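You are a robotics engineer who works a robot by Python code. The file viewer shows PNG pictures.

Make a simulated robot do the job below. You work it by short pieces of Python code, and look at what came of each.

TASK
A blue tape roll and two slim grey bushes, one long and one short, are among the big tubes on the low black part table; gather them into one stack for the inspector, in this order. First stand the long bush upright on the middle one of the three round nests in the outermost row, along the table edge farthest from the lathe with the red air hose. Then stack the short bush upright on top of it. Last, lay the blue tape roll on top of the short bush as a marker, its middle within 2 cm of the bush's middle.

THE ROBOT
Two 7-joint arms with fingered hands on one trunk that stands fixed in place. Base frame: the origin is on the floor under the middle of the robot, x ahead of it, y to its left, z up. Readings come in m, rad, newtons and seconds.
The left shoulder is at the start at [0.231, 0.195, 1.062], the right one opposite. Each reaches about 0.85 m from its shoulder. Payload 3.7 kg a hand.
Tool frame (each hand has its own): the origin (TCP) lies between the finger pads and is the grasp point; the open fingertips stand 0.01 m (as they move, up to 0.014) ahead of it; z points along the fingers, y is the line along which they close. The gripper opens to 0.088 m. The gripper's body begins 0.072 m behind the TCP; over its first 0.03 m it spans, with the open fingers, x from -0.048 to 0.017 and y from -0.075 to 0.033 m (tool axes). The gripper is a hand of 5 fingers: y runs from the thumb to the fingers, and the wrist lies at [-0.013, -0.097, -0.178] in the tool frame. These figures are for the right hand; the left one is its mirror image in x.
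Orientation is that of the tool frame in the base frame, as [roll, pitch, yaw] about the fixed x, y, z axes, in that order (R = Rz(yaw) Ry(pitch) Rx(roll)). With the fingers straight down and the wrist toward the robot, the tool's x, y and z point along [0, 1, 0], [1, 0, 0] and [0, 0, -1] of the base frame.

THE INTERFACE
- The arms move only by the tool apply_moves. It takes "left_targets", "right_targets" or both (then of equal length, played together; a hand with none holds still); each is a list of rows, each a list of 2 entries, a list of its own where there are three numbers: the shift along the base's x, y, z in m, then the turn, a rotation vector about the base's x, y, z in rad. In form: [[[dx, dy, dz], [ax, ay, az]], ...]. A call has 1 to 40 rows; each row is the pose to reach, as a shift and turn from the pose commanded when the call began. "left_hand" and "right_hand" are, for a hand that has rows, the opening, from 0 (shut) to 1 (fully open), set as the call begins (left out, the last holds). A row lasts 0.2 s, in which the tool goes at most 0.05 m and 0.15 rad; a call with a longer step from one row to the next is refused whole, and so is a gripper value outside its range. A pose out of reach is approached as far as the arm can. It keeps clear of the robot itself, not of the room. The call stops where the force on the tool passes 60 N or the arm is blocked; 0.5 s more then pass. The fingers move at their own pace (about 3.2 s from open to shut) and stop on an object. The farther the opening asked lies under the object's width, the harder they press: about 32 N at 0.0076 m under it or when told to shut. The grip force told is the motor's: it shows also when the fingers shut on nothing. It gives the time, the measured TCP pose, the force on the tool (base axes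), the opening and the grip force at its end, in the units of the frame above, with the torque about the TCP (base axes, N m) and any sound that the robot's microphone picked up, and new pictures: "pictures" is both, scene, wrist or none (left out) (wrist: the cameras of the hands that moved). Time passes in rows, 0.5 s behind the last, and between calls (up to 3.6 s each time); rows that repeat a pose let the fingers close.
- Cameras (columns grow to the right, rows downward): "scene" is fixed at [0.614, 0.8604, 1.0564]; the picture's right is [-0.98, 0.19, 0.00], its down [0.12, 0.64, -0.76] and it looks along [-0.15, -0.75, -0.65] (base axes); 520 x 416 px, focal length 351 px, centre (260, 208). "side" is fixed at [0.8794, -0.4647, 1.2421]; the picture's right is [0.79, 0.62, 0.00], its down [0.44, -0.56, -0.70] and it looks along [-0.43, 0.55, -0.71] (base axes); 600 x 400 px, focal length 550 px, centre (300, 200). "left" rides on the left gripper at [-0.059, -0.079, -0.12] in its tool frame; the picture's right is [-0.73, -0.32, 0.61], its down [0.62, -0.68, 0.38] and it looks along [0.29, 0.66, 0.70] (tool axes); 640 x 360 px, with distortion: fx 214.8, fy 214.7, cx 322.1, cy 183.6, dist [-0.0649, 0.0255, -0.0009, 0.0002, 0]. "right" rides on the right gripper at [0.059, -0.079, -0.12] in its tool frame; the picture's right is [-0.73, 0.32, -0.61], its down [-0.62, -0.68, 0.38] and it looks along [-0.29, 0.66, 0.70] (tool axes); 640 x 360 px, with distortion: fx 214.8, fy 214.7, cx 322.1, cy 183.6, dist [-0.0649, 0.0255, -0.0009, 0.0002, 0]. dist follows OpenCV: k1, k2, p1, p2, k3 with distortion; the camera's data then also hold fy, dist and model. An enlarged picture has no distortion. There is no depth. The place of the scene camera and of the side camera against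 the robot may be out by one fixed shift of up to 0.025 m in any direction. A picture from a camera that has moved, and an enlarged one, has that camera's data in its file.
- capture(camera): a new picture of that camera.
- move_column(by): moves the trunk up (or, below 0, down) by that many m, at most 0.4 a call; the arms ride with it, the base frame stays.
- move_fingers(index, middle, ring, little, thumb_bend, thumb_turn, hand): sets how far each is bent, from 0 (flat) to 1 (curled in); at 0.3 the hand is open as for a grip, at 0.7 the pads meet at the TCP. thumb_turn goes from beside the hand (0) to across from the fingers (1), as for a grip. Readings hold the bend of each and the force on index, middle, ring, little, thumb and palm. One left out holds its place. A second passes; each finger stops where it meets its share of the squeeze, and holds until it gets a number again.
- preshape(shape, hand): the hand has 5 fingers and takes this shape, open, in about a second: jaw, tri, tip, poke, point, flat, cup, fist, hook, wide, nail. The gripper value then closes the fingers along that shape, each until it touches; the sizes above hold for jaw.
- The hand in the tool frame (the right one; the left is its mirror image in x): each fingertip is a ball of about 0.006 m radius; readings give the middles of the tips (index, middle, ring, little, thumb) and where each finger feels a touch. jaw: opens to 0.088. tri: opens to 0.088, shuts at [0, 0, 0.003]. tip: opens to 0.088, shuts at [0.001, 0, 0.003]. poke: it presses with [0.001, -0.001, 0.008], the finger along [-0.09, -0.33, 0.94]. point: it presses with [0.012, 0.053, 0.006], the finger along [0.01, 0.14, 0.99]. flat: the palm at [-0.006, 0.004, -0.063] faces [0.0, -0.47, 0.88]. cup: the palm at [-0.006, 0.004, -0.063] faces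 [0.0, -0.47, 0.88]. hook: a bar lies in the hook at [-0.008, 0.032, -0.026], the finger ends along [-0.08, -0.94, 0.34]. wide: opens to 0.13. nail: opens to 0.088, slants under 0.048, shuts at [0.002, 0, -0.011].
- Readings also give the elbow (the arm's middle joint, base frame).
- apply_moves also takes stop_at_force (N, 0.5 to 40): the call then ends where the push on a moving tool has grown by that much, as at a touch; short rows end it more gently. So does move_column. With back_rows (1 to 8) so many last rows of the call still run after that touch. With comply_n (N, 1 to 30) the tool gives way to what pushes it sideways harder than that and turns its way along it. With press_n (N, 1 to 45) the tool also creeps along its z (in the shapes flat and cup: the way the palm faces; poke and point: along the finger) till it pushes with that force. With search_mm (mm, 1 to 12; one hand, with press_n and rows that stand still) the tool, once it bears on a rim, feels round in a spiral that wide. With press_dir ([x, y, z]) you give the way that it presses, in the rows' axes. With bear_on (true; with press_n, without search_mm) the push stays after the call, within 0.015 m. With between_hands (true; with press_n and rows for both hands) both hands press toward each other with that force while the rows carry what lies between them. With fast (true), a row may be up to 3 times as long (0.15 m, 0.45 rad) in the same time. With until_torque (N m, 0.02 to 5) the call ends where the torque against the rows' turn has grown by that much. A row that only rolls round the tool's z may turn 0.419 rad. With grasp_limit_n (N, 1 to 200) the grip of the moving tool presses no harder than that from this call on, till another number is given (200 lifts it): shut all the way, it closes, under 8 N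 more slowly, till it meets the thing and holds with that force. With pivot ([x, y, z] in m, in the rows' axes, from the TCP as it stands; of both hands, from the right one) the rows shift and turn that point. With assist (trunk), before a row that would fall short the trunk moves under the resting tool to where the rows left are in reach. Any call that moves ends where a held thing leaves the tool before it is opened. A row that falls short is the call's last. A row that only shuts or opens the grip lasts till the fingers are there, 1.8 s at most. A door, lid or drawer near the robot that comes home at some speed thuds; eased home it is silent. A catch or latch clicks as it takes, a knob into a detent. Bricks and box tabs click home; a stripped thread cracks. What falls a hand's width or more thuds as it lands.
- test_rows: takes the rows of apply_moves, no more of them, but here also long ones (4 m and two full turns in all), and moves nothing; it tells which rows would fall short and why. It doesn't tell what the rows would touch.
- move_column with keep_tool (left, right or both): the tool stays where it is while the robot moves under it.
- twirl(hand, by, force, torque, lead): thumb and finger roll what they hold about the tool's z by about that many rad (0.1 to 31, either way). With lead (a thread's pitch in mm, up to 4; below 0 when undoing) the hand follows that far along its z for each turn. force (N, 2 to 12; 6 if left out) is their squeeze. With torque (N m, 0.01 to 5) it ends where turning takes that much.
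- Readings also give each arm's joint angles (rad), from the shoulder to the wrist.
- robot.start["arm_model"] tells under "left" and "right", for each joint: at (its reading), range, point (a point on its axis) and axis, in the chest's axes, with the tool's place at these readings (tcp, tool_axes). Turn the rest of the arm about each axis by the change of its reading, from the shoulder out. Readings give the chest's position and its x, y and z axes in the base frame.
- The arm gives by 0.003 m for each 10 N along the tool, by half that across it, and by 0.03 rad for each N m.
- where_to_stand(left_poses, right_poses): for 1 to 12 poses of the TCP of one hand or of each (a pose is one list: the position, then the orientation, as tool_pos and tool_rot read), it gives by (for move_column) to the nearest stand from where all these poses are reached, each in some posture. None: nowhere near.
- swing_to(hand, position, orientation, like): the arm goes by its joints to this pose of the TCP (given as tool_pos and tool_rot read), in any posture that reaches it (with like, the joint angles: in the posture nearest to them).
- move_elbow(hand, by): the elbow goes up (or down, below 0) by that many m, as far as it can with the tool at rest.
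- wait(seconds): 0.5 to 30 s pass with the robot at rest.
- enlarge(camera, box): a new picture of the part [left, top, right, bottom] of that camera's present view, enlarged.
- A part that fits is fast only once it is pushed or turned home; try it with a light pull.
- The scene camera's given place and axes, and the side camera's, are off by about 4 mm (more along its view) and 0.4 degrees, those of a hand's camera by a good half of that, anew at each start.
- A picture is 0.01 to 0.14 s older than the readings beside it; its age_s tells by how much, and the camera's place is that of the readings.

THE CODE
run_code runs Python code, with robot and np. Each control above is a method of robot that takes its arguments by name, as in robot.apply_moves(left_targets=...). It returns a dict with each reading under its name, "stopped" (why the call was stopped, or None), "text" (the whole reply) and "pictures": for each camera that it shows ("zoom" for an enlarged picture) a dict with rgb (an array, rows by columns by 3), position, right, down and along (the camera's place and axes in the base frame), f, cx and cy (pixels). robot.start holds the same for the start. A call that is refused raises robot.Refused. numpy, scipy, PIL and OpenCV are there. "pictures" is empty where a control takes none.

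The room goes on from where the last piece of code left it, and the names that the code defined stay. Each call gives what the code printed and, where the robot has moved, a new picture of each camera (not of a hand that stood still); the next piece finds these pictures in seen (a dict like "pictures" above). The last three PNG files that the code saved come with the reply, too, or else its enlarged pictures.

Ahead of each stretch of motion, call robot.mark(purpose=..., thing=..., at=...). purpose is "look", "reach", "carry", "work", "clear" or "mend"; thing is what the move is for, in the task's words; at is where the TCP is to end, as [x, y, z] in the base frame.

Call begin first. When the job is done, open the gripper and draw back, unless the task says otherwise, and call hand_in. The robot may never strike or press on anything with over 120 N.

Request:
begin()

```text
The code runs in /workdir/runs/start0.
t: 0.0
left_tool_pos: [0.4226, 0.3253, 0.6917]
left_tool_rot: [-3.14, 0.001, 1.57]
left_contact_force: [-0.6, 0.2, -0.4]
left_wrist_torque: [0.0, 0.03, 0.01]
left_width: 0.0878
left_gripper_force: 0.0
left_shape: jaw
left_bend: [0.3, 0.3, 0.3, 0.3, 0.3, 0.97]
left_finger forces: [0.0, 0.0, 0.0, 0.0, 0.0, 0.0]
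left_fingertips: [[-0.0045, 0.0488, 0.0024], [0.0086, 0.05, 0.0033], [0.0231, 0.0496, 0.0003], [0.0358, 0.0478, -0.0162], [-0.001, -0.0494, 0.0013]]
left_joint angles: [-0.318, 0.586, 0.452, 2.506, 0.525, -0.953, 0.286]
left_elbow: [0.02, 0.3906, 0.8906]
right_tool_pos: [0.5427, -0.4021, 0.7141]
right_tool_rot: [3.142, 0.0, 1.573]
right_contact_force: [0.4, 0.4, 0.1]
right_wrist_torque: [-0.01, 0.02, -0.02]
right_width: 0.0881
right_gripper_force: 0.1
right_shape: jaw
right_bend: [0.3, 0.3, 0.3, 0.3, 0.3, 0.97]
right_finger forces: [0.0, 0.0, 0.0, 0.1, 0.0, 0.0]
right_fingertips: [[0.005, 0.0487, 0.0018], [-0.0092, 0.051, 0.0027], [-0.0226, 0.0499, 0.0009], [-0.0354, 0.0482, -0.016], [-0.0005, -0.049, 0.0007]]
right_joint angles: [0.367, 0.431, 0.557, 2.176, 0.7, -1.414, -0.159]
right_elbow: [0.1671, -0.3482, 0.7717]
trunk travel left (down, up): [-0.091, 0.324]
chest position: [0.2153, 0.0003, 1.0739]
chest axes: [[0.7867, 0.0, -0.6173], [0.0, 1.0, 0.0], [0.6173, 0.0, 0.7867]]
at 0 s; pictures: scene, right, left, side
```

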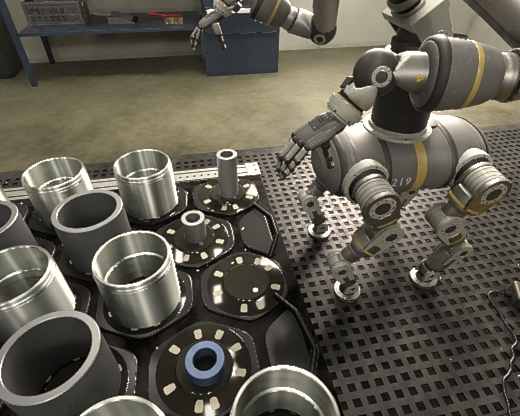

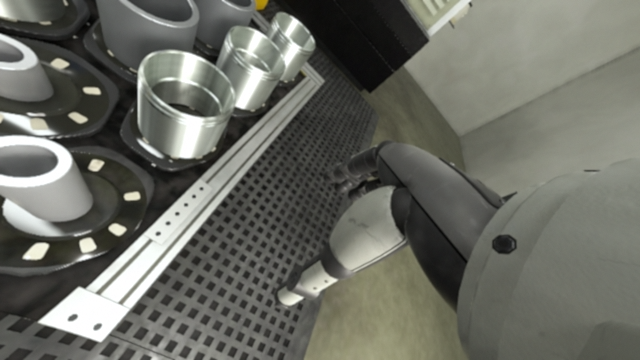

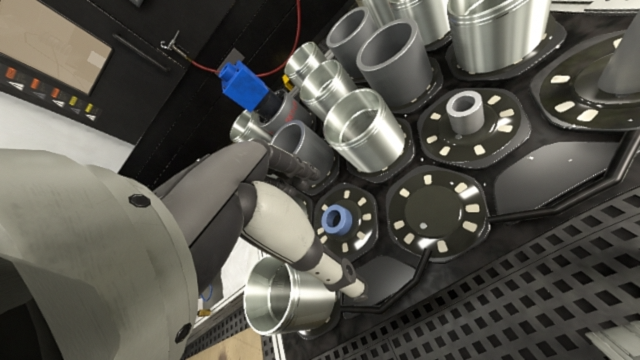

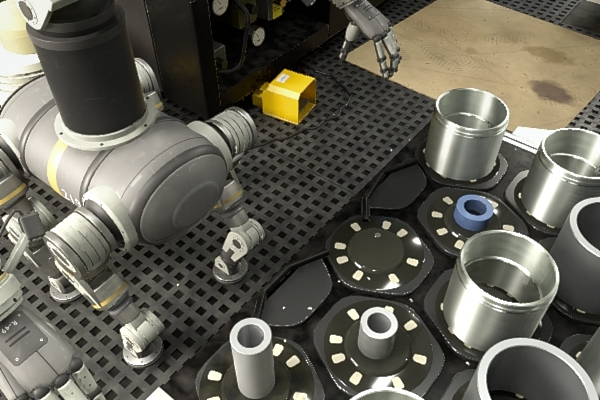

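```python
import numpy as np, cv2
from PIL import Image
st=robot.start
print(st.keys())
for k,p in st['pictures'].items():
    print(k,{a:(b if a!='rgb' else b.shape) for a,b in p.items()})
print(st['arm_model'])
for k in ['scene','side','left']:
    im=Image.fromarray(st['pictures'][k]['rgb']); im=im.resize((im.width*2,im.height*2),Image.LANCZOS); im.save(f'{k}0.png')
```

```text
dict_keys(['stopped', 'text', 't', 'left_tool_pos', 'left_tool_rot', 'left_contact_force', 'left_wrist_torque', 'left_width', 'left_gripper_force', 'left_shape', 'left_bend', 'left_finger forces', 'left_fingertips', 'left_joint angles', 'left_elbow', 'right_tool_pos', 'right_tool_rot', 'right_contact_force', 'right_wrist_torque', 'right_width', 'right_gripper_force', 'right_shape', 'right_bend', 'right_finger forces', 'right_fingertips', 'right_joint angles', 'right_elbow', 'trunk travel left (down, up)', 'chest position', 'chest axes', 'pictures', 'arm_model'])
scene {'position': array([0.614 , 0.8604, 1.0564]), 'right': array([-0.9814,  0.1919,  0.    ]), 'down': array([ 0.1244,  0.6364, -0.7612]), 'along': array([-0.1461, -0.7471, -0.6485]), 'f': 351.3, 'cx': 260.0, 'cy': 208.0, 'age_s': 0.064, 'rgb': (416, 520, 3)}
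right {'position': array([ 0.4625, -0.3431,  0.8351]), 'right': array([ 0.3232, -0.7253,  0.6079]), 'down': array([-0.681 , -0.6243, -0.3827]), 'along': array([ 0.657 , -0.2903, -0.6957]), 'f': 214.8, 'cx': 322.1, 'cy': 183.6, 'fy': 214.7, 'dist': array([-0.0649,  0.0255, -0.0009,  0.0002,  0.    ]), 'model': 'radial', 'age_s': 0.024, 'rgb': (360, 640, 3)}
left {'position': array([0.3426, 0.2651, 0.8122]), 'right': array([-0.3232, -0.7267, -0.6062]), 'down': array([-0.6809,  0.6235, -0.3844]), 'along': array([ 0.6572,  0.2885, -0.6963]), 'f': 214.8, 'cx': 322.1, 'cy': 183.6, 'fy': 214.7, 'dist': array([-0.0649,  0.0255, -0.0009,  0.0002,  0.    ]), 'model': 'radial', 'age_s': 0.054, 'rgb': (360, 640, 3)}
side {'position': array([ 0.8794, -0.4647,  1.2421]), 'right': array([0.7852, 0.6193, 0.    ]), 'down': array([ 0.4415, -0.5598, -0.7012]), 'along': array([-0.4342,  0.5506, -0.713 ]), 'f': 549.5, 'cx': 300.0, 'cy': 200.0, 'age_s': 0.089, 'rgb': (400, 600, 3)}
{'left': {'at': [-0.31695, 0.58695, 0.45291, 2.50664, 0.52482, -0.9533, 0.28571], 'range': [[-1.15192, 2.96706], [-0.40143, 2.56563], [-2.56563, 2.56563], [0.03491, 2.51327], [-2.86234, 2.86234], [-2.00713, 2.00713], [-3.00197, 3.00197]], 'point': [[0.02, 0.125, 0.0], [0.02, 0.195, 0.0], [-0.0059, 0.2503, -0.079], [-0.0385, 0.3902, -0.2648], [0.0541, 0.3863, -0.2204], [0.213, 0.3383, -0.0935], [0.2662, 0.3383, -0.1076]], 'axis': [[0.0, -1.0, 0.0], [0.9502, 0.0, -0.3116], [0.2595, -0.5538, 0.7912], [0.2606, -0.7487, -0.6096], [-0.7605, 0.2298, -0.6074], [-0.0725, -0.9595, -0.2723], [-0.9665, 0.0001, 0.2568]], 'slides': [False, False, False, False, False, False, False], 'tcp': [0.399, 0.3257, -0.1736], 'tool_axes': [[0.0001, 1.0, -0.0001], [0.7867, 0.0, 0.6173], [0.6173, -0.0001, -0.7867]]}, 'right': {'at': [0.366, 0.4311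, 0.55606, 2.17643, 0.69935, -1.41337, -0.15882], 'range': [[-1.15192, 2.96706], [-0.40143, 2.56563], [-2.56563, 2.56563], [0.03491, 2.51327], [-2.86234, 2.86234], [-2.00713, 2.00713], [-3.00197, 3.00197]], 'point': [[0.02, -0.125, 0.0], [0.02, -0.195, 0.0], [0.0525, -0.2367, -0.0847], [0.1496, -0.3485, -0.267], [0.2094, -0.3823, -0.1906], [0.2933, -0.415, -0.0021], [0.3465, -0.415, -0.0162]], 'axis': [[0.0, -1.0, 0.0], [-0.9338, 0.0, -0.3579], [0.3251, -0.4179, -0.8483], [-0.6199, -0.7716, 0.1425], [0.402, -0.1563, 0.9022], [-0.0406, -0.9874, -0.153], [0.9664, 0.0001, -0.2569]], 'slides': [False, False, False, False, False, False, False], 'tcp': [0.4793, -0.4024, -0.0822], 'tool_axes': [[-0.0001, 1.0, 0.0001], [0.7868, 0.0, 0.6172], [0.6172, 0.0001, -0.7868]]}}
at 0 s; pictures: scene0.png, side0.png, left0.png
```

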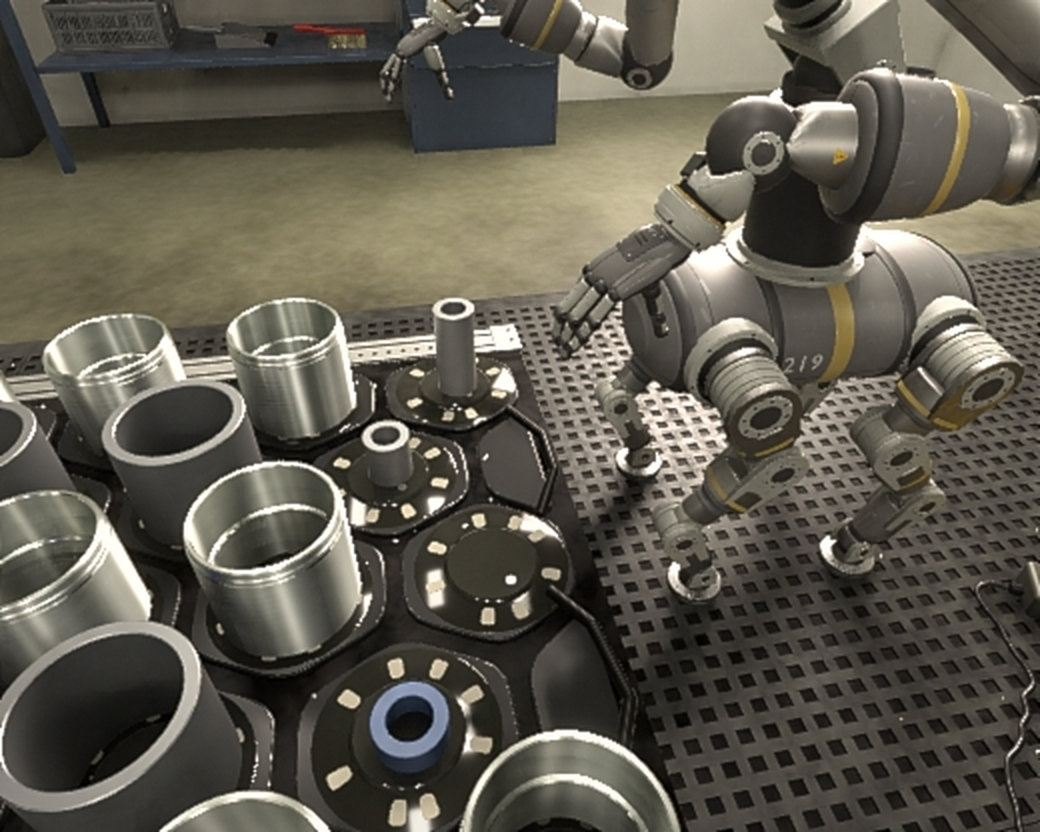

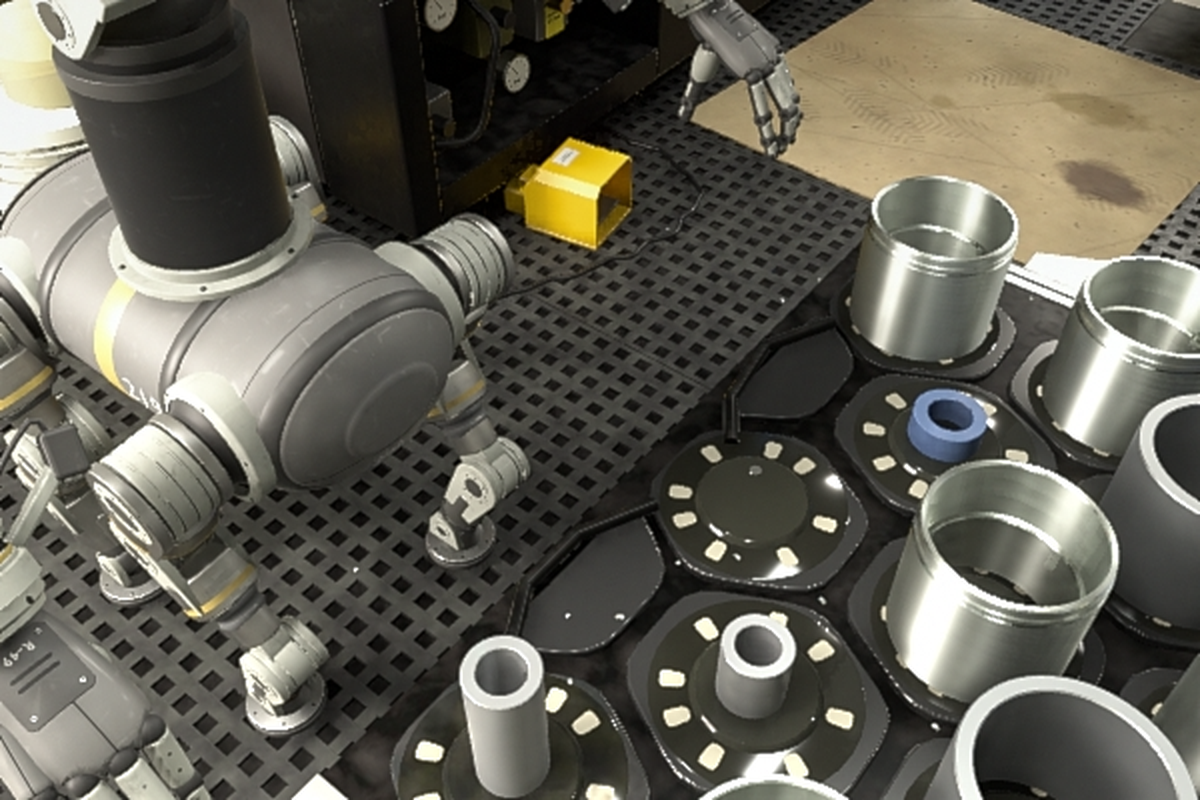

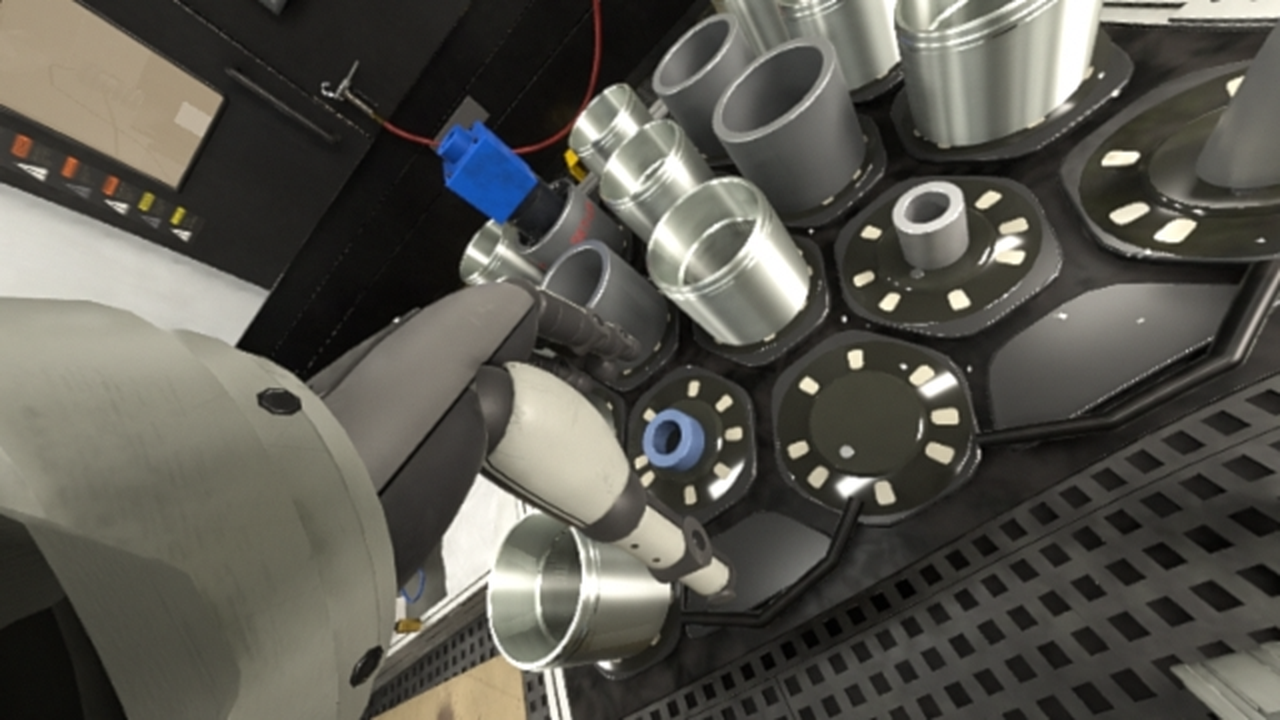

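```python
Z={}
def zoom(cam,box,name):
    r=robot.enlarge(camera=cam,box=box)
    p=r['pictures']['zoom']; Z[name]=p
    Image.fromarray(p['rgb']).save(name+'.png')
    print(name,{a:(b if a!='rgb' else b.shape) for a,b in p.items()})
    return p
zoom('scene',[165,135,285,255],'sc_b')
zoom('side',[200,280,420,400],'si_b')
zoom('side',[320,170,520,310],'si_t')
```

```text
sc_b {'position': array([0.614 , 0.8604, 1.0564]), 'right': array([-0.9814,  0.1919,  0.    ]), 'down': array([ 0.1244,  0.6364, -0.7612]), 'along': array([-0.1461, -0.7471, -0.6485]), 'f': 1218.0, 'cx': 381.3, 'cy': 253.1, 'age_s': 0.064, 'rgb': (416, 520, 3)}
si_b {'position': array([ 0.8794, -0.4647,  1.2421]), 'right': array([0.7852, 0.6193, 0.    ]), 'down': array([ 0.4415, -0.5598, -0.7012]), 'along': array([-0.4342,  0.5506, -0.713 ]), 'f': 1498.6, 'cx': 272.7, 'cy': -145.5, 'age_s': 0.089, 'rgb': (400, 600, 3)}
si_t {'position': array([ 0.8794, -0.4647,  1.2421]), 'right': array([0.7852, 0.6193, 0.    ]), 'down': array([ 0.4415, -0.5598, -0.7012]), 'along': array([-0.4342,  0.5506, -0.713 ]), 'f': 1570.0, 'cx': -42.9, 'cy': 85.7, 'age_s': 0.089, 'rgb': (400, 600, 3)}
at 0 s; pictures: sc_b.png, si_b.png, si_t.png
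```

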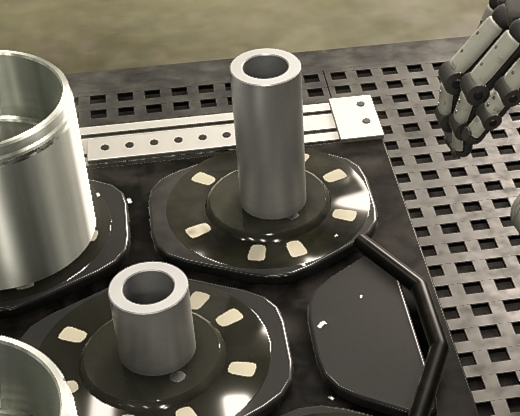

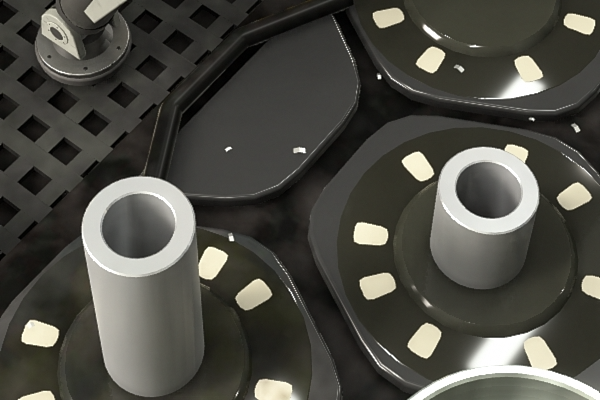

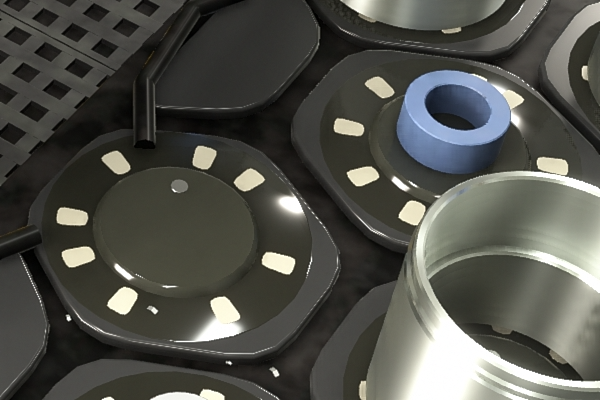

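```python
zoom('scene',[190,240,300,328],'sc_n')
zoom('scene',[150,320,260,408],'sc_t')
zoom('left',[350,160,530,265],'l_n')
```

```text
sc_n {'position': array([0.614 , 0.8604, 1.0564]), 'right': array([-0.9814,  0.1919,  0.    ]), 'down': array([ 0.1244,  0.6364, -0.7612]), 'along': array([-0.1461, -0.7471, -0.6485]), 'f': 1660.9, 'cx': 330.9, 'cy': -151.3, 'age_s': 0.064, 'rgb': (416, 520, 3)}
sc_t {'position': array([0.614 , 0.8604, 1.0564]), 'right': array([-0.9814,  0.1919,  0.    ]), 'down': array([ 0.1244,  0.6364, -0.7612]), 'along': array([-0.1461, -0.7471, -0.6485]), 'f': 1660.9, 'cx': 520.0, 'cy': -529.5, 'age_s': 0.064, 'rgb': (416, 520, 3)}
l_n {'position': array([0.3426, 0.2651, 0.8122]), 'right': array([-0.3232, -0.7267, -0.6062]), 'down': array([-0.6809,  0.6235, -0.3844]), 'along': array([ 0.6572,  0.2885, -0.6963]), 'f': 702.8, 'cx': -80.4, 'cy': 79.7, 'age_s': 0.054, 'rgb': (358, 640, 3)}
at 0 s; pictures: sc_n.png, sc_t.png, l_n.png
```

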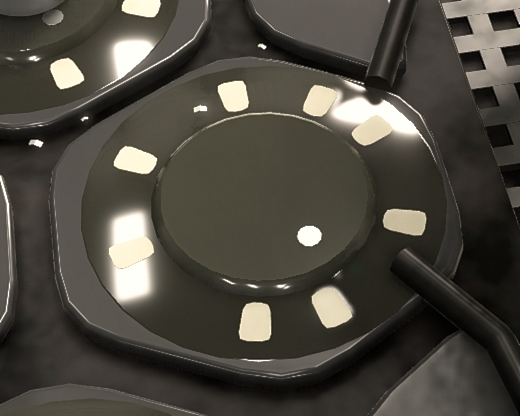

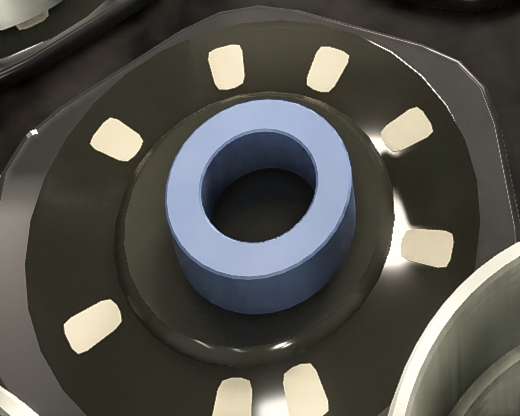

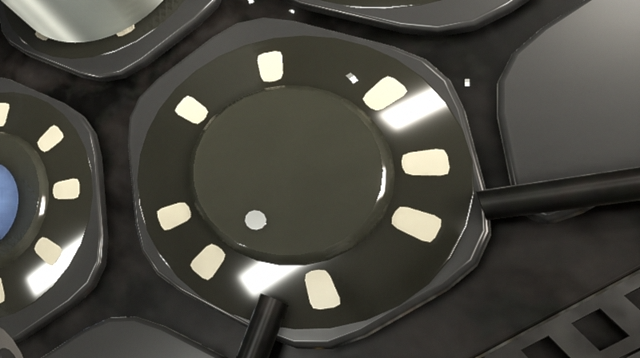

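```python
zoom('left',[400,75,560,170],'l_s')
zoom('left',[280,175,420,260],'l_t')
zoom('right',[0,120,200,280],'r_l')
```

```text
l_s {'position': array([0.3426, 0.2651, 0.8122]), 'right': array([-0.3232, -0.7267, -0.6062]), 'down': array([-0.6809,  0.6235, -0.3844]), 'along': array([ 0.6572,  0.2885, -0.6963]), 'f': 778.5, 'cx': -271.5, 'cy': 407.8, 'age_s': 0.054, 'rgb': (358, 640, 3)}
l_t {'position': array([0.3426, 0.2651, 0.8122]), 'right': array([-0.3232, -0.7267, -0.6062]), 'down': array([-0.6809,  0.6235, -0.3844]), 'along': array([ 0.6572,  0.2885, -0.6963]), 'f': 887.2, 'cx': 201.7, 'cy': 35.7, 'age_s': 0.054, 'rgb': (358, 640, 3)}
r_l {'position': array([ 0.4625, -0.3431,  0.8351]), 'right': array([ 0.3232, -0.7253,  0.6079]), 'down': array([-0.681 , -0.6243, -0.3827]), 'along': array([ 0.657 , -0.2903, -0.6957]), 'f': 461.0, 'cx': 737.3, 'cy': 141.7, 'age_s': 0.024, 'rgb': (358, 640, 3)}
at 0 s; pictures: l_s.png, l_t.png, r_l.png
```

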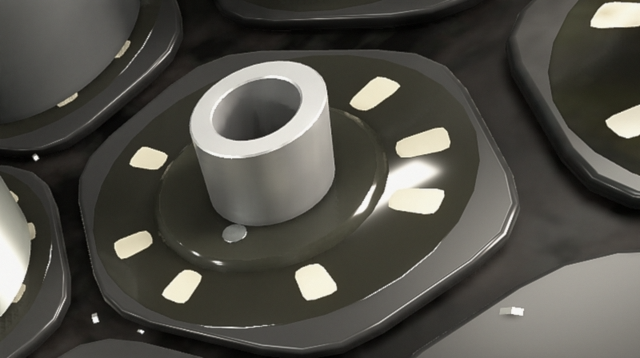

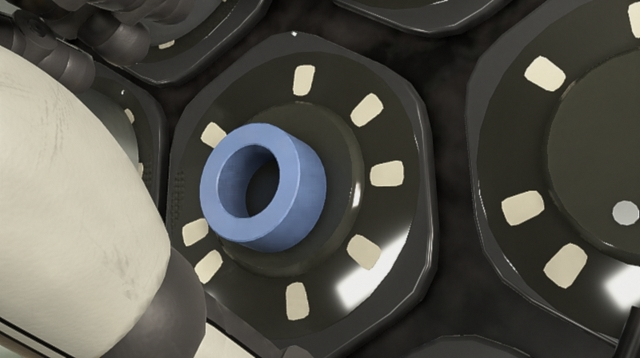

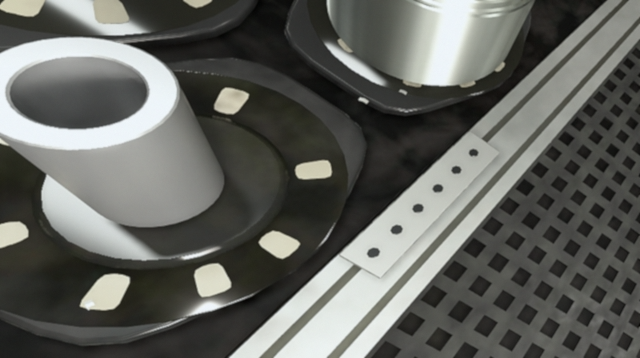

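```python
def ray(p,uv):
    u,v=uv
    if 'dist' in p and p.get('dist') is not None:
        K=np.array([[p['f'],0,p['cx']],[0,p.get('fy',p['f']),p['cy']],[0,0,1]])
        x,y=cv2.undistortPoints(np.array([[[u,v]]],float),K,np.array(p['dist'],float))[0,0]
    else:
        x,y=(u-p['cx'])/p['f'],(v-p['cy'])/p['f']
    d=np.array(p['along'])+x*np.array(p['right'])+y*np.array(p['down'])
    return np.array(p['position'],float),d/np.linalg.norm(d)
def proj(p,X):
    X=np.atleast_2d(X)-np.array(p['position'])
    x=X@np.array(p['right']);y=X@np.array(p['down']);z=X@np.array(p['along'])
    x=x/z;y=y/z
    if 'dist' in p and p.get('dist') is not None:
        k1,k2,p1,p2,k3=p['dist'];r2=x*x+y*y;k=1+k1*r2+k2*r2*r2+k3*r2**3
        x,y=x*k+2*p1*x*y+p2*(r2+2*x*x),y*k+p1*(r2+2*y*y)+2*p2*x*y
    return np.stack([x*p['f']+p['cx'],y*p.get('fy',p['f'])+p['cy']],-1)
def tri(obs):
    A=np.zeros((3,3));b=np.zeros(3);R=[ray(p,uv) for p,uv in obs]
    for o,d in R:
        M=np.eye(3)-np.outer(d,d);A+=M;b+=M@o
    X=np.linalg.solve(A,b)
    return X,[round(float(np.linalg.norm(np.cross(X-o,d))),4) for o,d in R]
def onz(p,uv,z):
    o,d=ray(p,uv);return o+d*(z-o[2])/d[2]
np.set_printoptions(precision=4,suppress=True,linewidth=160)
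print('long top',tri([(Z['sc_b'],(266,67)),(Z['si_b'],(138.5,226))]),tri([(Z['sc_b'],(266,67)),(Z['si_b'],(138.5,226)),(Z['r_l'],(79,91))]))
print('short top',tri([(Z['sc_b'],(149,287)),(Z['si_b'],(489,189))]),tri([(Z['sc_b'],(149,287)),(Z['si_b'],(489,189)),(Z['l_s'],(256,109))]))
print('tape top',tri([(Z['sc_t'],(259,186)),(Z['si_t'],(457,107))]),tri([(Z['sc_t'],(259,186)),(Z['si_t'],(457,107)),(Z['l_t'],(249,181))]))
print('dot',tri([(Z['sc_n'],(309,236)),(Z['si_t'],(179.5,186))]),tri([(Z['sc_n'],(309,236)),(Z['si_t'],(179.5,186)),(Z['l_n'],(255,220))]))
zoom('right',[0,20,200,160],'r_s')
zoom('left',[520,20,640,140],'l_l')
zoom('side',[180,300,330,400],'si_l')
```

```text
long top (array([ 0.5263, -0.1422,  0.4396]), [0.0041, 0.0041]) (array([ 0.5286, -0.1387,  0.4435]), [0.0036, 0.0071, 0.0054])
short top (array([0.6569, 0.0597, 0.3574]), [0.0037, 0.0037]) (array([0.6605, 0.0597, 0.3632]), [0.0052, 0.0069, 0.0076])
tape top (array([0.6563, 0.4802, 0.3204]), [0.0043, 0.0043]) (array([0.6594, 0.4796, 0.3258]), [0.004, 0.0076, 0.0066])
dot (array([0.5119, 0.2968, 0.2843]), [0.0048, 0.0048]) (array([0.516 , 0.297 , 0.2888]), [0.0039, 0.0083, 0.007])
r_s {'position': array([ 0.4625, -0.3431,  0.8351]), 'right': array([ 0.3232, -0.7253,  0.6079]), 'down': array([-0.681 , -0.6243, -0.3827]), 'along': array([ 0.657 , -0.2903, -0.6957]), 'f': 525.5, 'cx': 840.7, 'cy': 415.7, 'age_s': 0.024, 'rgb': (358, 640, 3)}
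l_l {'position': array([0.3426, 0.2651, 0.8122]), 'right': array([-0.3232, -0.7267, -0.6062]), 'down': array([-0.6809,  0.6235, -0.3844]), 'along': array([ 0.6572,  0.2885, -0.6963]), 'f': 611.2, 'cx': -338.0, 'cy': 483.0, 'age_s': 0.054, 'rgb': (358, 640, 3)}
si_l {'position': array([ 0.8794, -0.4647,  1.2421]), 'right': array([0.7852, 0.6193, 0.    ]), 'down': array([ 0.4415, -0.5598, -0.7012]), 'along': array([-0.4342,  0.5506, -0.713 ]), 'f': 2198.0, 'cx': 480.0, 'cy': -400.0, 'age_s': 0.089, 'rgb': (400, 600, 3)}
at 0 s; pictures: r_s.png, l_l.png, si_l.png
```

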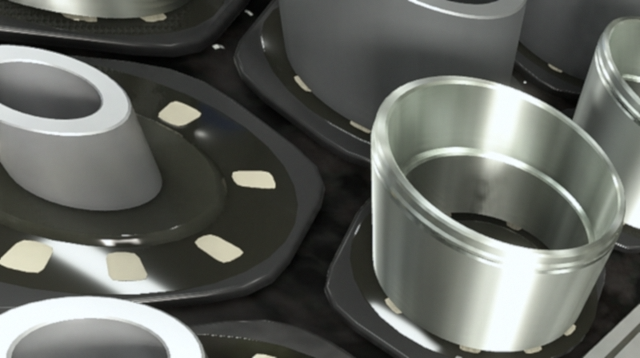

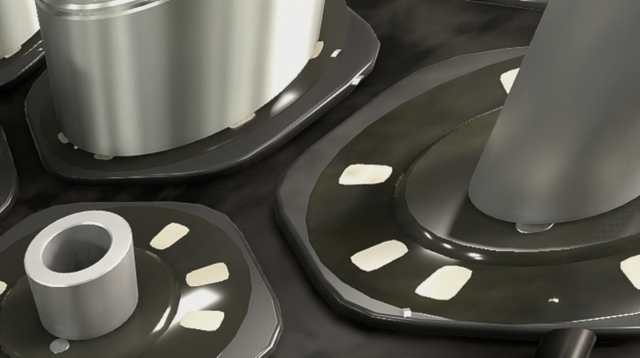

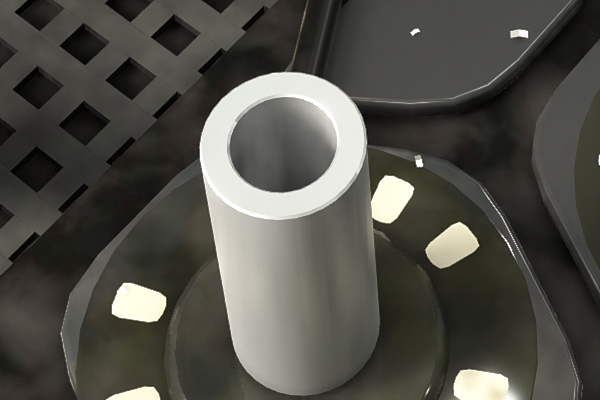

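```python
from scipy import ndimage as ndi
from scipy.optimize import least_squares
from scipy.spatial.transform import Rotation as Rot
man={
'sc_n':[(233,96),(319,100),(372,130),(404.5,222),(332,307),(255.5,322),(131,252),(135.5,160),(67,73),(309,236)],
'sc_t':[(226,67),(327,69),(406,129),(427,248),(93,326),(116,139)],
'sc_b':[(203,178),(335,175),(344,215),(296,249),(256,252),(73,334),(229,318),(242,369),(178,377)],
'si_t':[(116,162),(204,157),(249,180),(278,263),(226,309),(122,301),(78,257),(72,216),(179.5,186),(379,87),(348,127),(362,176),(553,165)],
'si_b':[(417,166),(370,234),(377,286),(424,341),(541,353),(574,196),(254,294),(40,333),(212,263)],
'l_n':[(271,66),(191,109),(173,216),(207,261),(323,290),(416,224),(425,162),(384,92),(255,220)],
'l_s':[(374,93),(423,142),(416,201),(316,282),(182,286),(133,244),(148,158),(234,233)],
'l_t':[(304,80),(367,109),(387,174),(363,251),(297,301),(208,267)],
'l_l':[(365,174),(378,255),(443,282)],
'r_l':[(231,101),(313,170),(279,244),(212,279),(105,292)],
'r_s':[(179,113),(253,179),(218,248),(127,266),(27,257)],
}
obs=[]
for n,L in man.items():
    p=Z[n];rgb=p['rgb'].astype(float);g=rgb.mean(2)
    for uv in L:
        u,v=int(round(uv[0])),int(round(uv[1]))
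        c=np.median(g[v-2:v+3,u-2:u+3])
        lab,_=ndi.label(g>(c+60)/2)
        m=lab==lab[v,u]
        cy,cx=ndi.center_of_mass(m)
        ok=np.hypot(cx-uv[0],cy-uv[1])<2.0
        q=(cx,cy) if ok else uv
        z=0.28 if n[0]=='s' else 0.295
        X=onz(p,q,z)
        obs.append([n,np.array(q,float),X,ok])
        print(n,uv,np.round((cx,cy),1),ok,X)
```

```text
sc_n (233, 96) [233.5  95.6] True [0.5426 0.1838 0.28  ]
sc_n (319, 100) [359.9 115.1] False [0.4917 0.1973 0.28  ]
sc_n (372, 130) [360.  115.2] False [0.4649 0.2267 0.28  ]
sc_n (404.5, 222) [404.9 221. ] True [0.4605 0.2956 0.28  ]
sc_n (332, 307) [331.1 306.7] True [0.5128 0.3434 0.28  ]
sc_n (255.5, 322) [255.3 322.2] True [0.5548 0.3452 0.28  ]
sc_n (131, 252) [130.2 256.4] False [0.6161 0.2868 0.28  ]
sc_n (135.5, 160) [134.7 160.2] True [0.6073 0.2222 0.28  ]
sc_n (67, 73) [65.8 73.1] True [0.6423 0.1456 0.28  ]
sc_n (309, 236) [308.9 235.4] True [0.5161 0.2949 0.28  ]
sc_t (226, 67) [226.8  66.3] True [0.6745 0.3948 0.28  ]
sc_t (327, 69) [326.4  68.4] True [0.625  0.4056 0.28  ]
sc_t (406, 129) [401.8 132. ] False [0.59   0.4454 0.28  ]
sc_t (427, 248) [415.6 244.1] False [0.5886 0.505  0.28  ]
sc_t (93, 326) [ 91.9 325.1] True [0.7415 0.5102 0.28  ]
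sc_t (116, 139) [116.4 140. ] True [0.7298 0.4238 0.28  ]
sc_b (203, 178) [203.  178.3] True [ 0.601  -0.1902  0.28  ]
sc_b (335, 175) [334.4 175.3] True [ 0.4635 -0.1688  0.28  ]
sc_b (344, 215) [354.4 201.1] False [ 0.4649 -0.1002  0.28  ]
sc_b (296, 249) [295.9 248.4] True [ 0.5205 -0.0573  0.28  ]
sc_b (256, 252) [256.8 252.6] True [ 0.5591 -0.0583  0.28  ]
sc_b (73, 334) [ 72.2 334.4] True [0.7375 0.0241 0.28  ]
sc_b (229, 318) [228.9 317.2] True [0.5951 0.0286 0.28  ]
sc_b (242, 369) [242.1 368.3] True [0.5901 0.0966 0.28  ]
sc_b (178, 377) [179.8 376.6] True [0.6449 0.0961 0.28  ]
si_t (116, 162) [116.  162.1] True [0.4503 0.29   0.28  ]
si_t (204, 157) [203.5 157. ] True [0.5036 0.3392 0.28  ]
si_t (249, 180) [248.6 179.7] True [0.5455 0.3408 0.28  ]
si_t (278, 263) [278.4 262.2] True [0.6074 0.2819 0.28  ]
si_t (226, 309) [219.5 321.8] False [0.5989 0.2184 0.28  ]
si_t (122, 301) [122.5 300.2] True [0.5331 0.1769 0.28  ]
si_t (78, 257) [ 77.7 255.9] True [0.4819 0.1906 0.28  ]
si_t (72, 216) [ 71.3 216.6] True [0.455  0.2199 0.28  ]
si_t (179.5, 186) [178.7 185.8] True [0.5046 0.3001 0.28  ]
si_t (379, 87) [379.4  86.9] True [0.5792 0.5018 0.28  ]
si_t (348, 127) [348.  127.2] True [0.5808 0.4428 0.28  ]
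si_t (362, 176) [362.5 175.4] True [0.616  0.4021 0.28  ]
si_t (553, 165) [502.1 303.6] False [0.733  0.5089 0.28  ]
si_b (417, 166) [417.9 165.9] True [0.581  0.0891 0.28  ]
si_b (370, 234) [369.8 234. ] True [0.586  0.0203 0.28  ]
si_b (377, 286) [376.9 285.1] True [ 0.6135 -0.0093  0.28  ]
si_b (424, 341) [424.7 340.2] True [ 0.663  -0.0227  0.28  ]
si_b (541, 353) [509.4 366.2] False [0.7302 0.0185 0.28  ]
si_b (574, 196) [573.8 196.2] True [0.6857 0.1386 0.28  ]
si_b (254, 294) [253.2 294.5] True [ 0.5498 -0.0687  0.28  ]
si_b (40, 333) [ 39.4 333.8] True [ 0.4532 -0.1823  0.28  ]
si_b (212, 263) [211.2 262.4] True [ 0.5109 -0.0679  0.28  ]
l_n (271, 66) [270.3  65.8] True [0.6084 0.22   0.295 ]
l_n (191, 109) [191.2 109.7] True [0.6174 0.2839 0.295 ]
l_n (173, 216) [173.2 215.1] True [0.5566 0.3416 0.295 ]
l_n (207, 261) [207.8 261.1] True [0.5154 0.3401 0.295 ]
l_n (323, 290) [321.1 289.7] True [0.4628 0.2918 0.295 ]
l_n (416, 224) [416.4 223. ] True [0.4672 0.2229 0.295 ]
l_n (425, 162) [425.9 162.3] True [0.4938 0.1941 0.295 ]
l_n (384, 92) [402.6 103.9] False [0.5449 0.1804 0.295 ]
l_n (255, 220) [255.1 219.6] True [0.5215 0.2971 0.295 ]
l_s (374, 93) [373.8  93. ] True [ 0.6721 -0.0155  0.295 ]
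l_s (423, 142) [423.3 143. ] True [ 0.6232 -0.0023  0.295 ]
l_s (416, 201) [411.5 188. ] False [0.5957 0.0275 0.295 ]
l_s (316, 282) [314.5 281.7] True [0.5913 0.0946 0.295 ]
l_s (182, 286) [182.  286.1] True [0.6434 0.1437 0.295 ]
l_s (133, 244) [132.3 244. ] True [0.6946 0.143  0.295 ]
l_s (148, 158) [148.1 158.3] True [0.7456 0.0909 0.295 ]
l_s (234, 233) [234.1 233.3] True [0.6517 0.0986 0.295 ]
l_t (304, 80) [302.9  79.2] True [0.7297 0.4208 0.295 ]
l_t (367, 109) [366.3 109.8] True [0.675  0.3917 0.295 ]
l_t (387, 174) [387.2 173.8] True [0.626  0.4019 0.295 ]
l_t (363, 251) [367.1 268.2] False [0.5916 0.442  0.295 ]
l_t (297, 301) [296.3 301.4] True [0.5899 0.4999 0.295 ]
l_t (208, 267) [208.1 266. ] True [0.6515 0.5527 0.295 ]
l_l (365, 174) [364.6 174. ] True [ 0.6143 -0.1068  0.295 ]
l_l (378, 255) [378.8 254.9] True [ 0.5604 -0.0609  0.295 ]
l_l (443, 282) [444.1 282.4] True [ 0.5221 -0.06    0.295 ]
r_l (231, 101) [230.3 100.3] True [ 0.6098 -0.1143  0.295 ]
r_l (313, 170) [313.6 169.6] True [ 0.5972 -0.2     0.295 ]
r_l (279, 244) [278.5 243.9] True [ 0.5344 -0.2288  0.295 ]
r_l (212, 279) [211.2 279.8] True [ 0.4927 -0.2173  0.295 ]
r_l (105, 292) [105.8 292.3] True [ 0.4598 -0.18    0.295 ]
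r_s (179, 113) [178.4 113.6] True [0.7414 0.0843 0.295 ]
r_s (253, 179) [253.7 178.8] True [0.7334 0.0169 0.295 ]
r_s (218, 248) [218.4 248. ] True [ 0.6678 -0.0224  0.295 ]
r_s (127, 266) [ 84.8 264.4] False [ 0.6201 -0.0094  0.295 ]
r_s (27, 257) [ 84.7 264.3] False [0.5911 0.0195 0.295 ]
at 0 s; pictures: none, as the robot has not moved
```

```python
camof=lambda n:{'sc':'scene','si':'side','l':'left','r':'right'}[n.split('_')[0]]
pts=[];O=[]
for n,q,X,ok in obs:
    for i,P in enumerate(pts):
        if np.linalg.norm(P[:2]-X[:2])<0.021: break
    else:
        pts.append(X.copy()); i=len(pts)-1
    O.append((n,q,i,ok))
pts=np.array(pts);print(len(pts))
isdot=[np.linalg.norm(P[:2]-[0.516,0.296])<0.02 or np.linalg.norm(P[:2]-[0.648,0.097])<0.02 for P in pts]
cams=['scene','side','left','right']
def corr(p,dp,dr):
    R=Rot.from_rotvec(dr).as_matrix();q=dict(p)
    q['position']=np.array(p['position'])+dp
    for k in ['right','down','along']: q[k]=R@np.array(p[k])
    return q
def unpack(x):
    S=x[:3];C={c:(x[3+6*i:6+6*i]+(S if i<2 else 0),x[6+6*i:9+6*i]) for i,c in enumerate(cams)}
    return S,C,x[27],x[28:].reshape(-1,3)
def res(x):
    S,C,z0,P=unpack(x);r=list(S/0.015)
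    for i,c in enumerate(cams):
        r+=list(x[3+6*i:6+6*i]/(0.003 if i<2 else 0.0017));r+=list(x[6+6*i:9+6*i]/np.radians(0.3 if i<2 else 0.2))
    cc={n:corr(Z[n],*C[camof(n)]) for n in man}
    for n,q,i,ok in O:
        r+=list((proj(cc[n],P[i])[0]-q-0.5)/(0.7 if ok else 1.5))
    for i in range(len(P)):
        r.append((P[i,2]-z0)/(0.02 if isdot[i] else 0.0005))
    return np.array(r)
x0=np.r_[np.zeros(27),0.29,pts.ravel()]
s=least_squares(res,x0,x_scale=0.001)
S,C,z0,P=unpack(s.x);print(s.cost,len(s.fun),S,z0)
for c in C: print(c,C[c][0],np.degrees(C[c][1]))
print(P[np.array(isdot)])
cov=np.linalg.inv(s.jac.T@s.jac);print(np.sqrt(np.diag(cov))[:34])
```

```text
33
11.929512436178923 226 [0.0082 0.0037 0.007 ] 0.2879630720935292
scene [0.0082 0.0035 0.0075] [-0.3695  0.3673 -0.099 ]
side [0.0086 0.0042 0.0068] [-0.0956  0.0272 -0.1287]
left [-0.0017 -0.0002  0.0008] [-0.0162  0.1017 -0.1196]
right [ 0.0016  0.0002 -0.0009] [-0.0863 -0.1285 -0.0502]
[[0.5186 0.2962 0.2949]
 [0.647  0.0983 0.2964]]
[0.0036 0.0029 0.0034 0.0027 0.0028 0.0025 0.0019 0.0027 0.0019 0.0027 0.0028 0.0025 0.0021 0.0027 0.0019 0.0015 0.0015 0.0015 0.0018 0.0025 0.002  0.0015
 0.0015 0.0015 0.0027 0.0028 0.0023 0.0023 0.0018 0.0017 0.0023 0.0017 0.0017 0.0023]
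at 0 s; pictures: none, as the robot has not moved
```

```python
def cz(n): return corr(Z[n],*C[camof(n)])
print('long top',tri([(cz('sc_b'),(266.5,67.5)),(cz('si_l'),(283.5,145)),(cz('r_l'),(79,91))]))
print('short top',tri([(cz('sc_b'),(149.5,287.5)),(cz('si_b'),(489.5,189.5)),(cz('l_s'),(256,109))]))
print('tape top',tri([(cz('sc_t'),(259.5,186)),(cz('si_t'),(457.5,107.5)),(cz('l_t'),(249,181))]))
def circ(c,r,n=72,a0=0,a1=2*np.pi):
    a=np.linspace(a0,a1,n,endpoint=False);return np.array(c)+r*np.stack([np.cos(a),np.sin(a),0*a],-1)
def edges(p,c,r,w=4,a0=0,a1=2*np.pi,n=60,thr=4):
    g=ndi.gaussian_filter(p['rgb'].astype(float),(0.7,0.7,0))
    A=proj(p,circ(c,r,n,a0,a1));B=proj(p,circ(c,r,n,a0+0.01,a1+0.01));T=B-A;T/=np.linalg.norm(T,axis=1)[:,None];N=np.stack([T[:,1],-T[:,0]],-1)
    out=[];ts=np.arange(-w,w+0.01,0.25)
    for a,nn in zip(A,N):
        q=a-0.5+ts[:,None]*nn
        if q.min()<1 or q[:,0].max()>g.shape[1]-2 or q[:,1].max()>g.shape[0]-2: continue
        v=np.stack([ndi.map_coordinates(g[...,k],[q[:,1],q[:,0]],order=1) for k in range(3)],-1)
        d=np.linalg.norm(ndi.gaussian_filter1d(v,2,axis=0,order=1,mode='nearest'),axis=1)*4
        k=d.argmax()
        if d[k]>thr and 0<k<len(ts)-1: out.append(q[k]+0.5)
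    return np.array(out)
def fitcirc(ps,c,r,w=5,it=3,arcs=None,fixxy=False,fixr=False,fixz=False,thr=4):
    c=np.array(c,float)
    for k in range(it):
        E=[edges(p,c,r,w=max(2.5,w/(k+1)),thr=thr,**({} if arcs is None else dict(a0=arcs[j][0],a1=arcs[j][1]))) for j,p in enumerate(ps)]
        RR=[[ray(p,e) for e in Ee] for p,Ee in zip(ps,E)]
        o=np.array([a for R_ in RR for a,b in R_]);d=np.array([b for R_ in RR for a,b in R_])
        def f(x):
            X=o+d*((x[2]-o[:,2])/d[:,2])[:,None]
            rr=(np.linalg.norm(X[:,:2]-x[:2],axis=1)-x[3])*1000
            return np.r_[rr,(x[:2]-c[:2])*1e6*fixxy,(x[3]-r)*1e6*fixr,(x[2]-c[2])*1e6*fixz]
        s=least_squares(f,np.r_[c,r],loss='soft_l1',f_scale=0.3,x_scale=0.001)
        c,r=s.x[:3],s.x[3]
    return c,r,float(np.median(np.abs(s.fun))),[len(e) for e in E]
L3=[cz('sc_b'),cz('si_l'),cz('r_l')];S3=[cz('sc_b'),cz('si_b'),cz('l_s'),cz('r_s')];T3=[cz('sc_t'),cz('si_t'),cz('l_t')]
for p,a,b,z in [(cz('si_l'),(200,147),(367,147),0.447),(cz('si_l'),(229,145),(338,145),0.447),(cz('si_b'),(438,190),(540,190),0.367),(cz('sc_t'),(166,195),(353,182),0.33),(cz('sc_t'),(201,190),(317,182),0.33)]:
    print(np.linalg.norm(onz(p,a,z)-onz(p,b,z)))
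```

```text
long top (array([ 0.533 , -0.1404,  0.4527]), [0.0006, 0.0011, 0.0008])
short top (array([0.6634, 0.0592, 0.3685]), [0.0008, 0.0009, 0.0002])
tape top (array([0.6634, 0.4792, 0.3287]), [0.0002, 0.0003, 0.0001])
0.06863262774844023
0.04482833019961298
0.06892460342719106
0.08422026789858013
0.0523052243391158
at 0 s; pictures: none, as the robot has not moved
```

```python
Li=fitcirc(L3,[0.533,-0.1404,0.4527],0.0222);print('L in',Li)
Lo=fitcirc(L3,Li[0],0.0335);print('L out',Lo)
Si=fitcirc(S3,[0.6634,0.0592,0.3685],0.0222);print('S in',Si)
So=fitcirc(S3,Si[0],0.0335);print('S out',So)
Ti=fitcirc(T3,[0.6634,0.4792,0.3287],0.026);print('T in',Ti)
To=fitcirc(T3,Ti[0],0.042);print('T out',To)
def near(ps,c,h=1.1):
    out=[]
    for p in ps:
        d=np.array(p['position'])-c;a=np.arctan2(d[1],d[0]);out.append((a-h,a+h))
    return out
Lb=fitcirc(L3+[cz('l_l')],[*Lo[0][:2],0.295],0.034,arcs=near(L3+[cz('l_l')],Lo[0]));print('L bot',Lb)
Sb=fitcirc(S3,[*So[0][:2],0.295],0.034,arcs=near(S3,So[0]));print('S bot',Sb)
Tb=fitcirc(T3,[*To[0][:2],0.295],0.042,arcs=near(T3,To[0]));print('T bot',Tb)
N3=[cz('sc_n'),cz('si_t'),cz('l_n')]
n0=tri([(N3[0],(263,197)),(N3[1],(174,226)),(N3[2],(288,170))]);print(n0)
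def overlay(ps,circles,name):
    ims=[]
    for p in ps:
        im=cv2.resize(p['rgb'],None,fx=1.5,fy=1.5,interpolation=cv2.INTER_CUBIC)
        im=(255*(im/255.)**0.7).astype(np.uint8)
        for c,r in circles:
            for q in proj(p,circ(c,r,48)): cv2.circle(im,(int(q[0]*1.5),int(q[1]*1.5)),1,(255,0,0),-1)
        o=np.zeros((630,960,3),np.uint8);o[:im.shape[0],:im.shape[1]]=im;ims.append(o)
    while len(ims)%2: ims.append(ims[0]*0)
    Image.fromarray(np.vstack([np.hstack(ims[i:i+2]) for i in range(0,len(ims),2)])).save(name)
Nn=fitcirc(N3,[*n0[0][:2],0.295],0.058,thr=1.5);print('nest',Nn)
overlay(N3,[Nn[:2]],'ovn.png');overlay(L3+[cz('l_l')],[Lo[:2],Li[:2],Lb[:2]],'ovl.png');overlay(S3,[So[:2],Si[:2],Sb[:2]],'ovs.png')
```

```text
L in (array([ 0.5334, -0.1414,  0.4535]), np.float64(0.0220467204681563), 0.2597628747953821, [60, 60, 60])
L out (array([ 0.5335, -0.1413,  0.4535]), np.float64(0.03389719577046148), 0.2512442180178931, [60, 60, 45])
S in (array([0.6637, 0.0589, 0.3686]), np.float64(0.02194247088361621), 0.3250510775650566, [60, 60, 60, 44])
S out (array([0.6636, 0.059 , 0.3687]), np.float64(0.03399593681394182), 0.3229191382926877, [60, 60, 60, 39])
T in (array([0.6635, 0.4794, 0.3293]), np.float64(0.025857546140353044), 0.05667447248572724, [60, 60, 60])
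T out (array([0.6634, 0.4793, 0.3294]), np.float64(0.04196399819572196), 0.10233322569614192, [60, 60, 60])
L bot (array([ 0.5337, -0.1411,  0.295 ]), np.float64(0.03405132615830602), 0.1618466501008206, [60, 60, 60, 59])
S bot (array([0.6638, 0.0591, 0.2955]), np.float64(0.03413950642886442), 0.048834463704853365, [60, 60, 60, 60])
T bot (array([0.6636, 0.4794, 0.2949]), np.float64(0.041823254174200235), 0.04736519822834406, [59, 60, 60])
(array([0.5374, 0.2599, 0.291 ]), [0.0022, 0.0018, 0.0019])
nest (array([0.5382, 0.2609, 0.2951]), np.float64(0.06059130123720215), 0.43455184704959543, [60, 59, 60])
at 0 s; pictures: ovn.png, ovl.png, ovs.png
```

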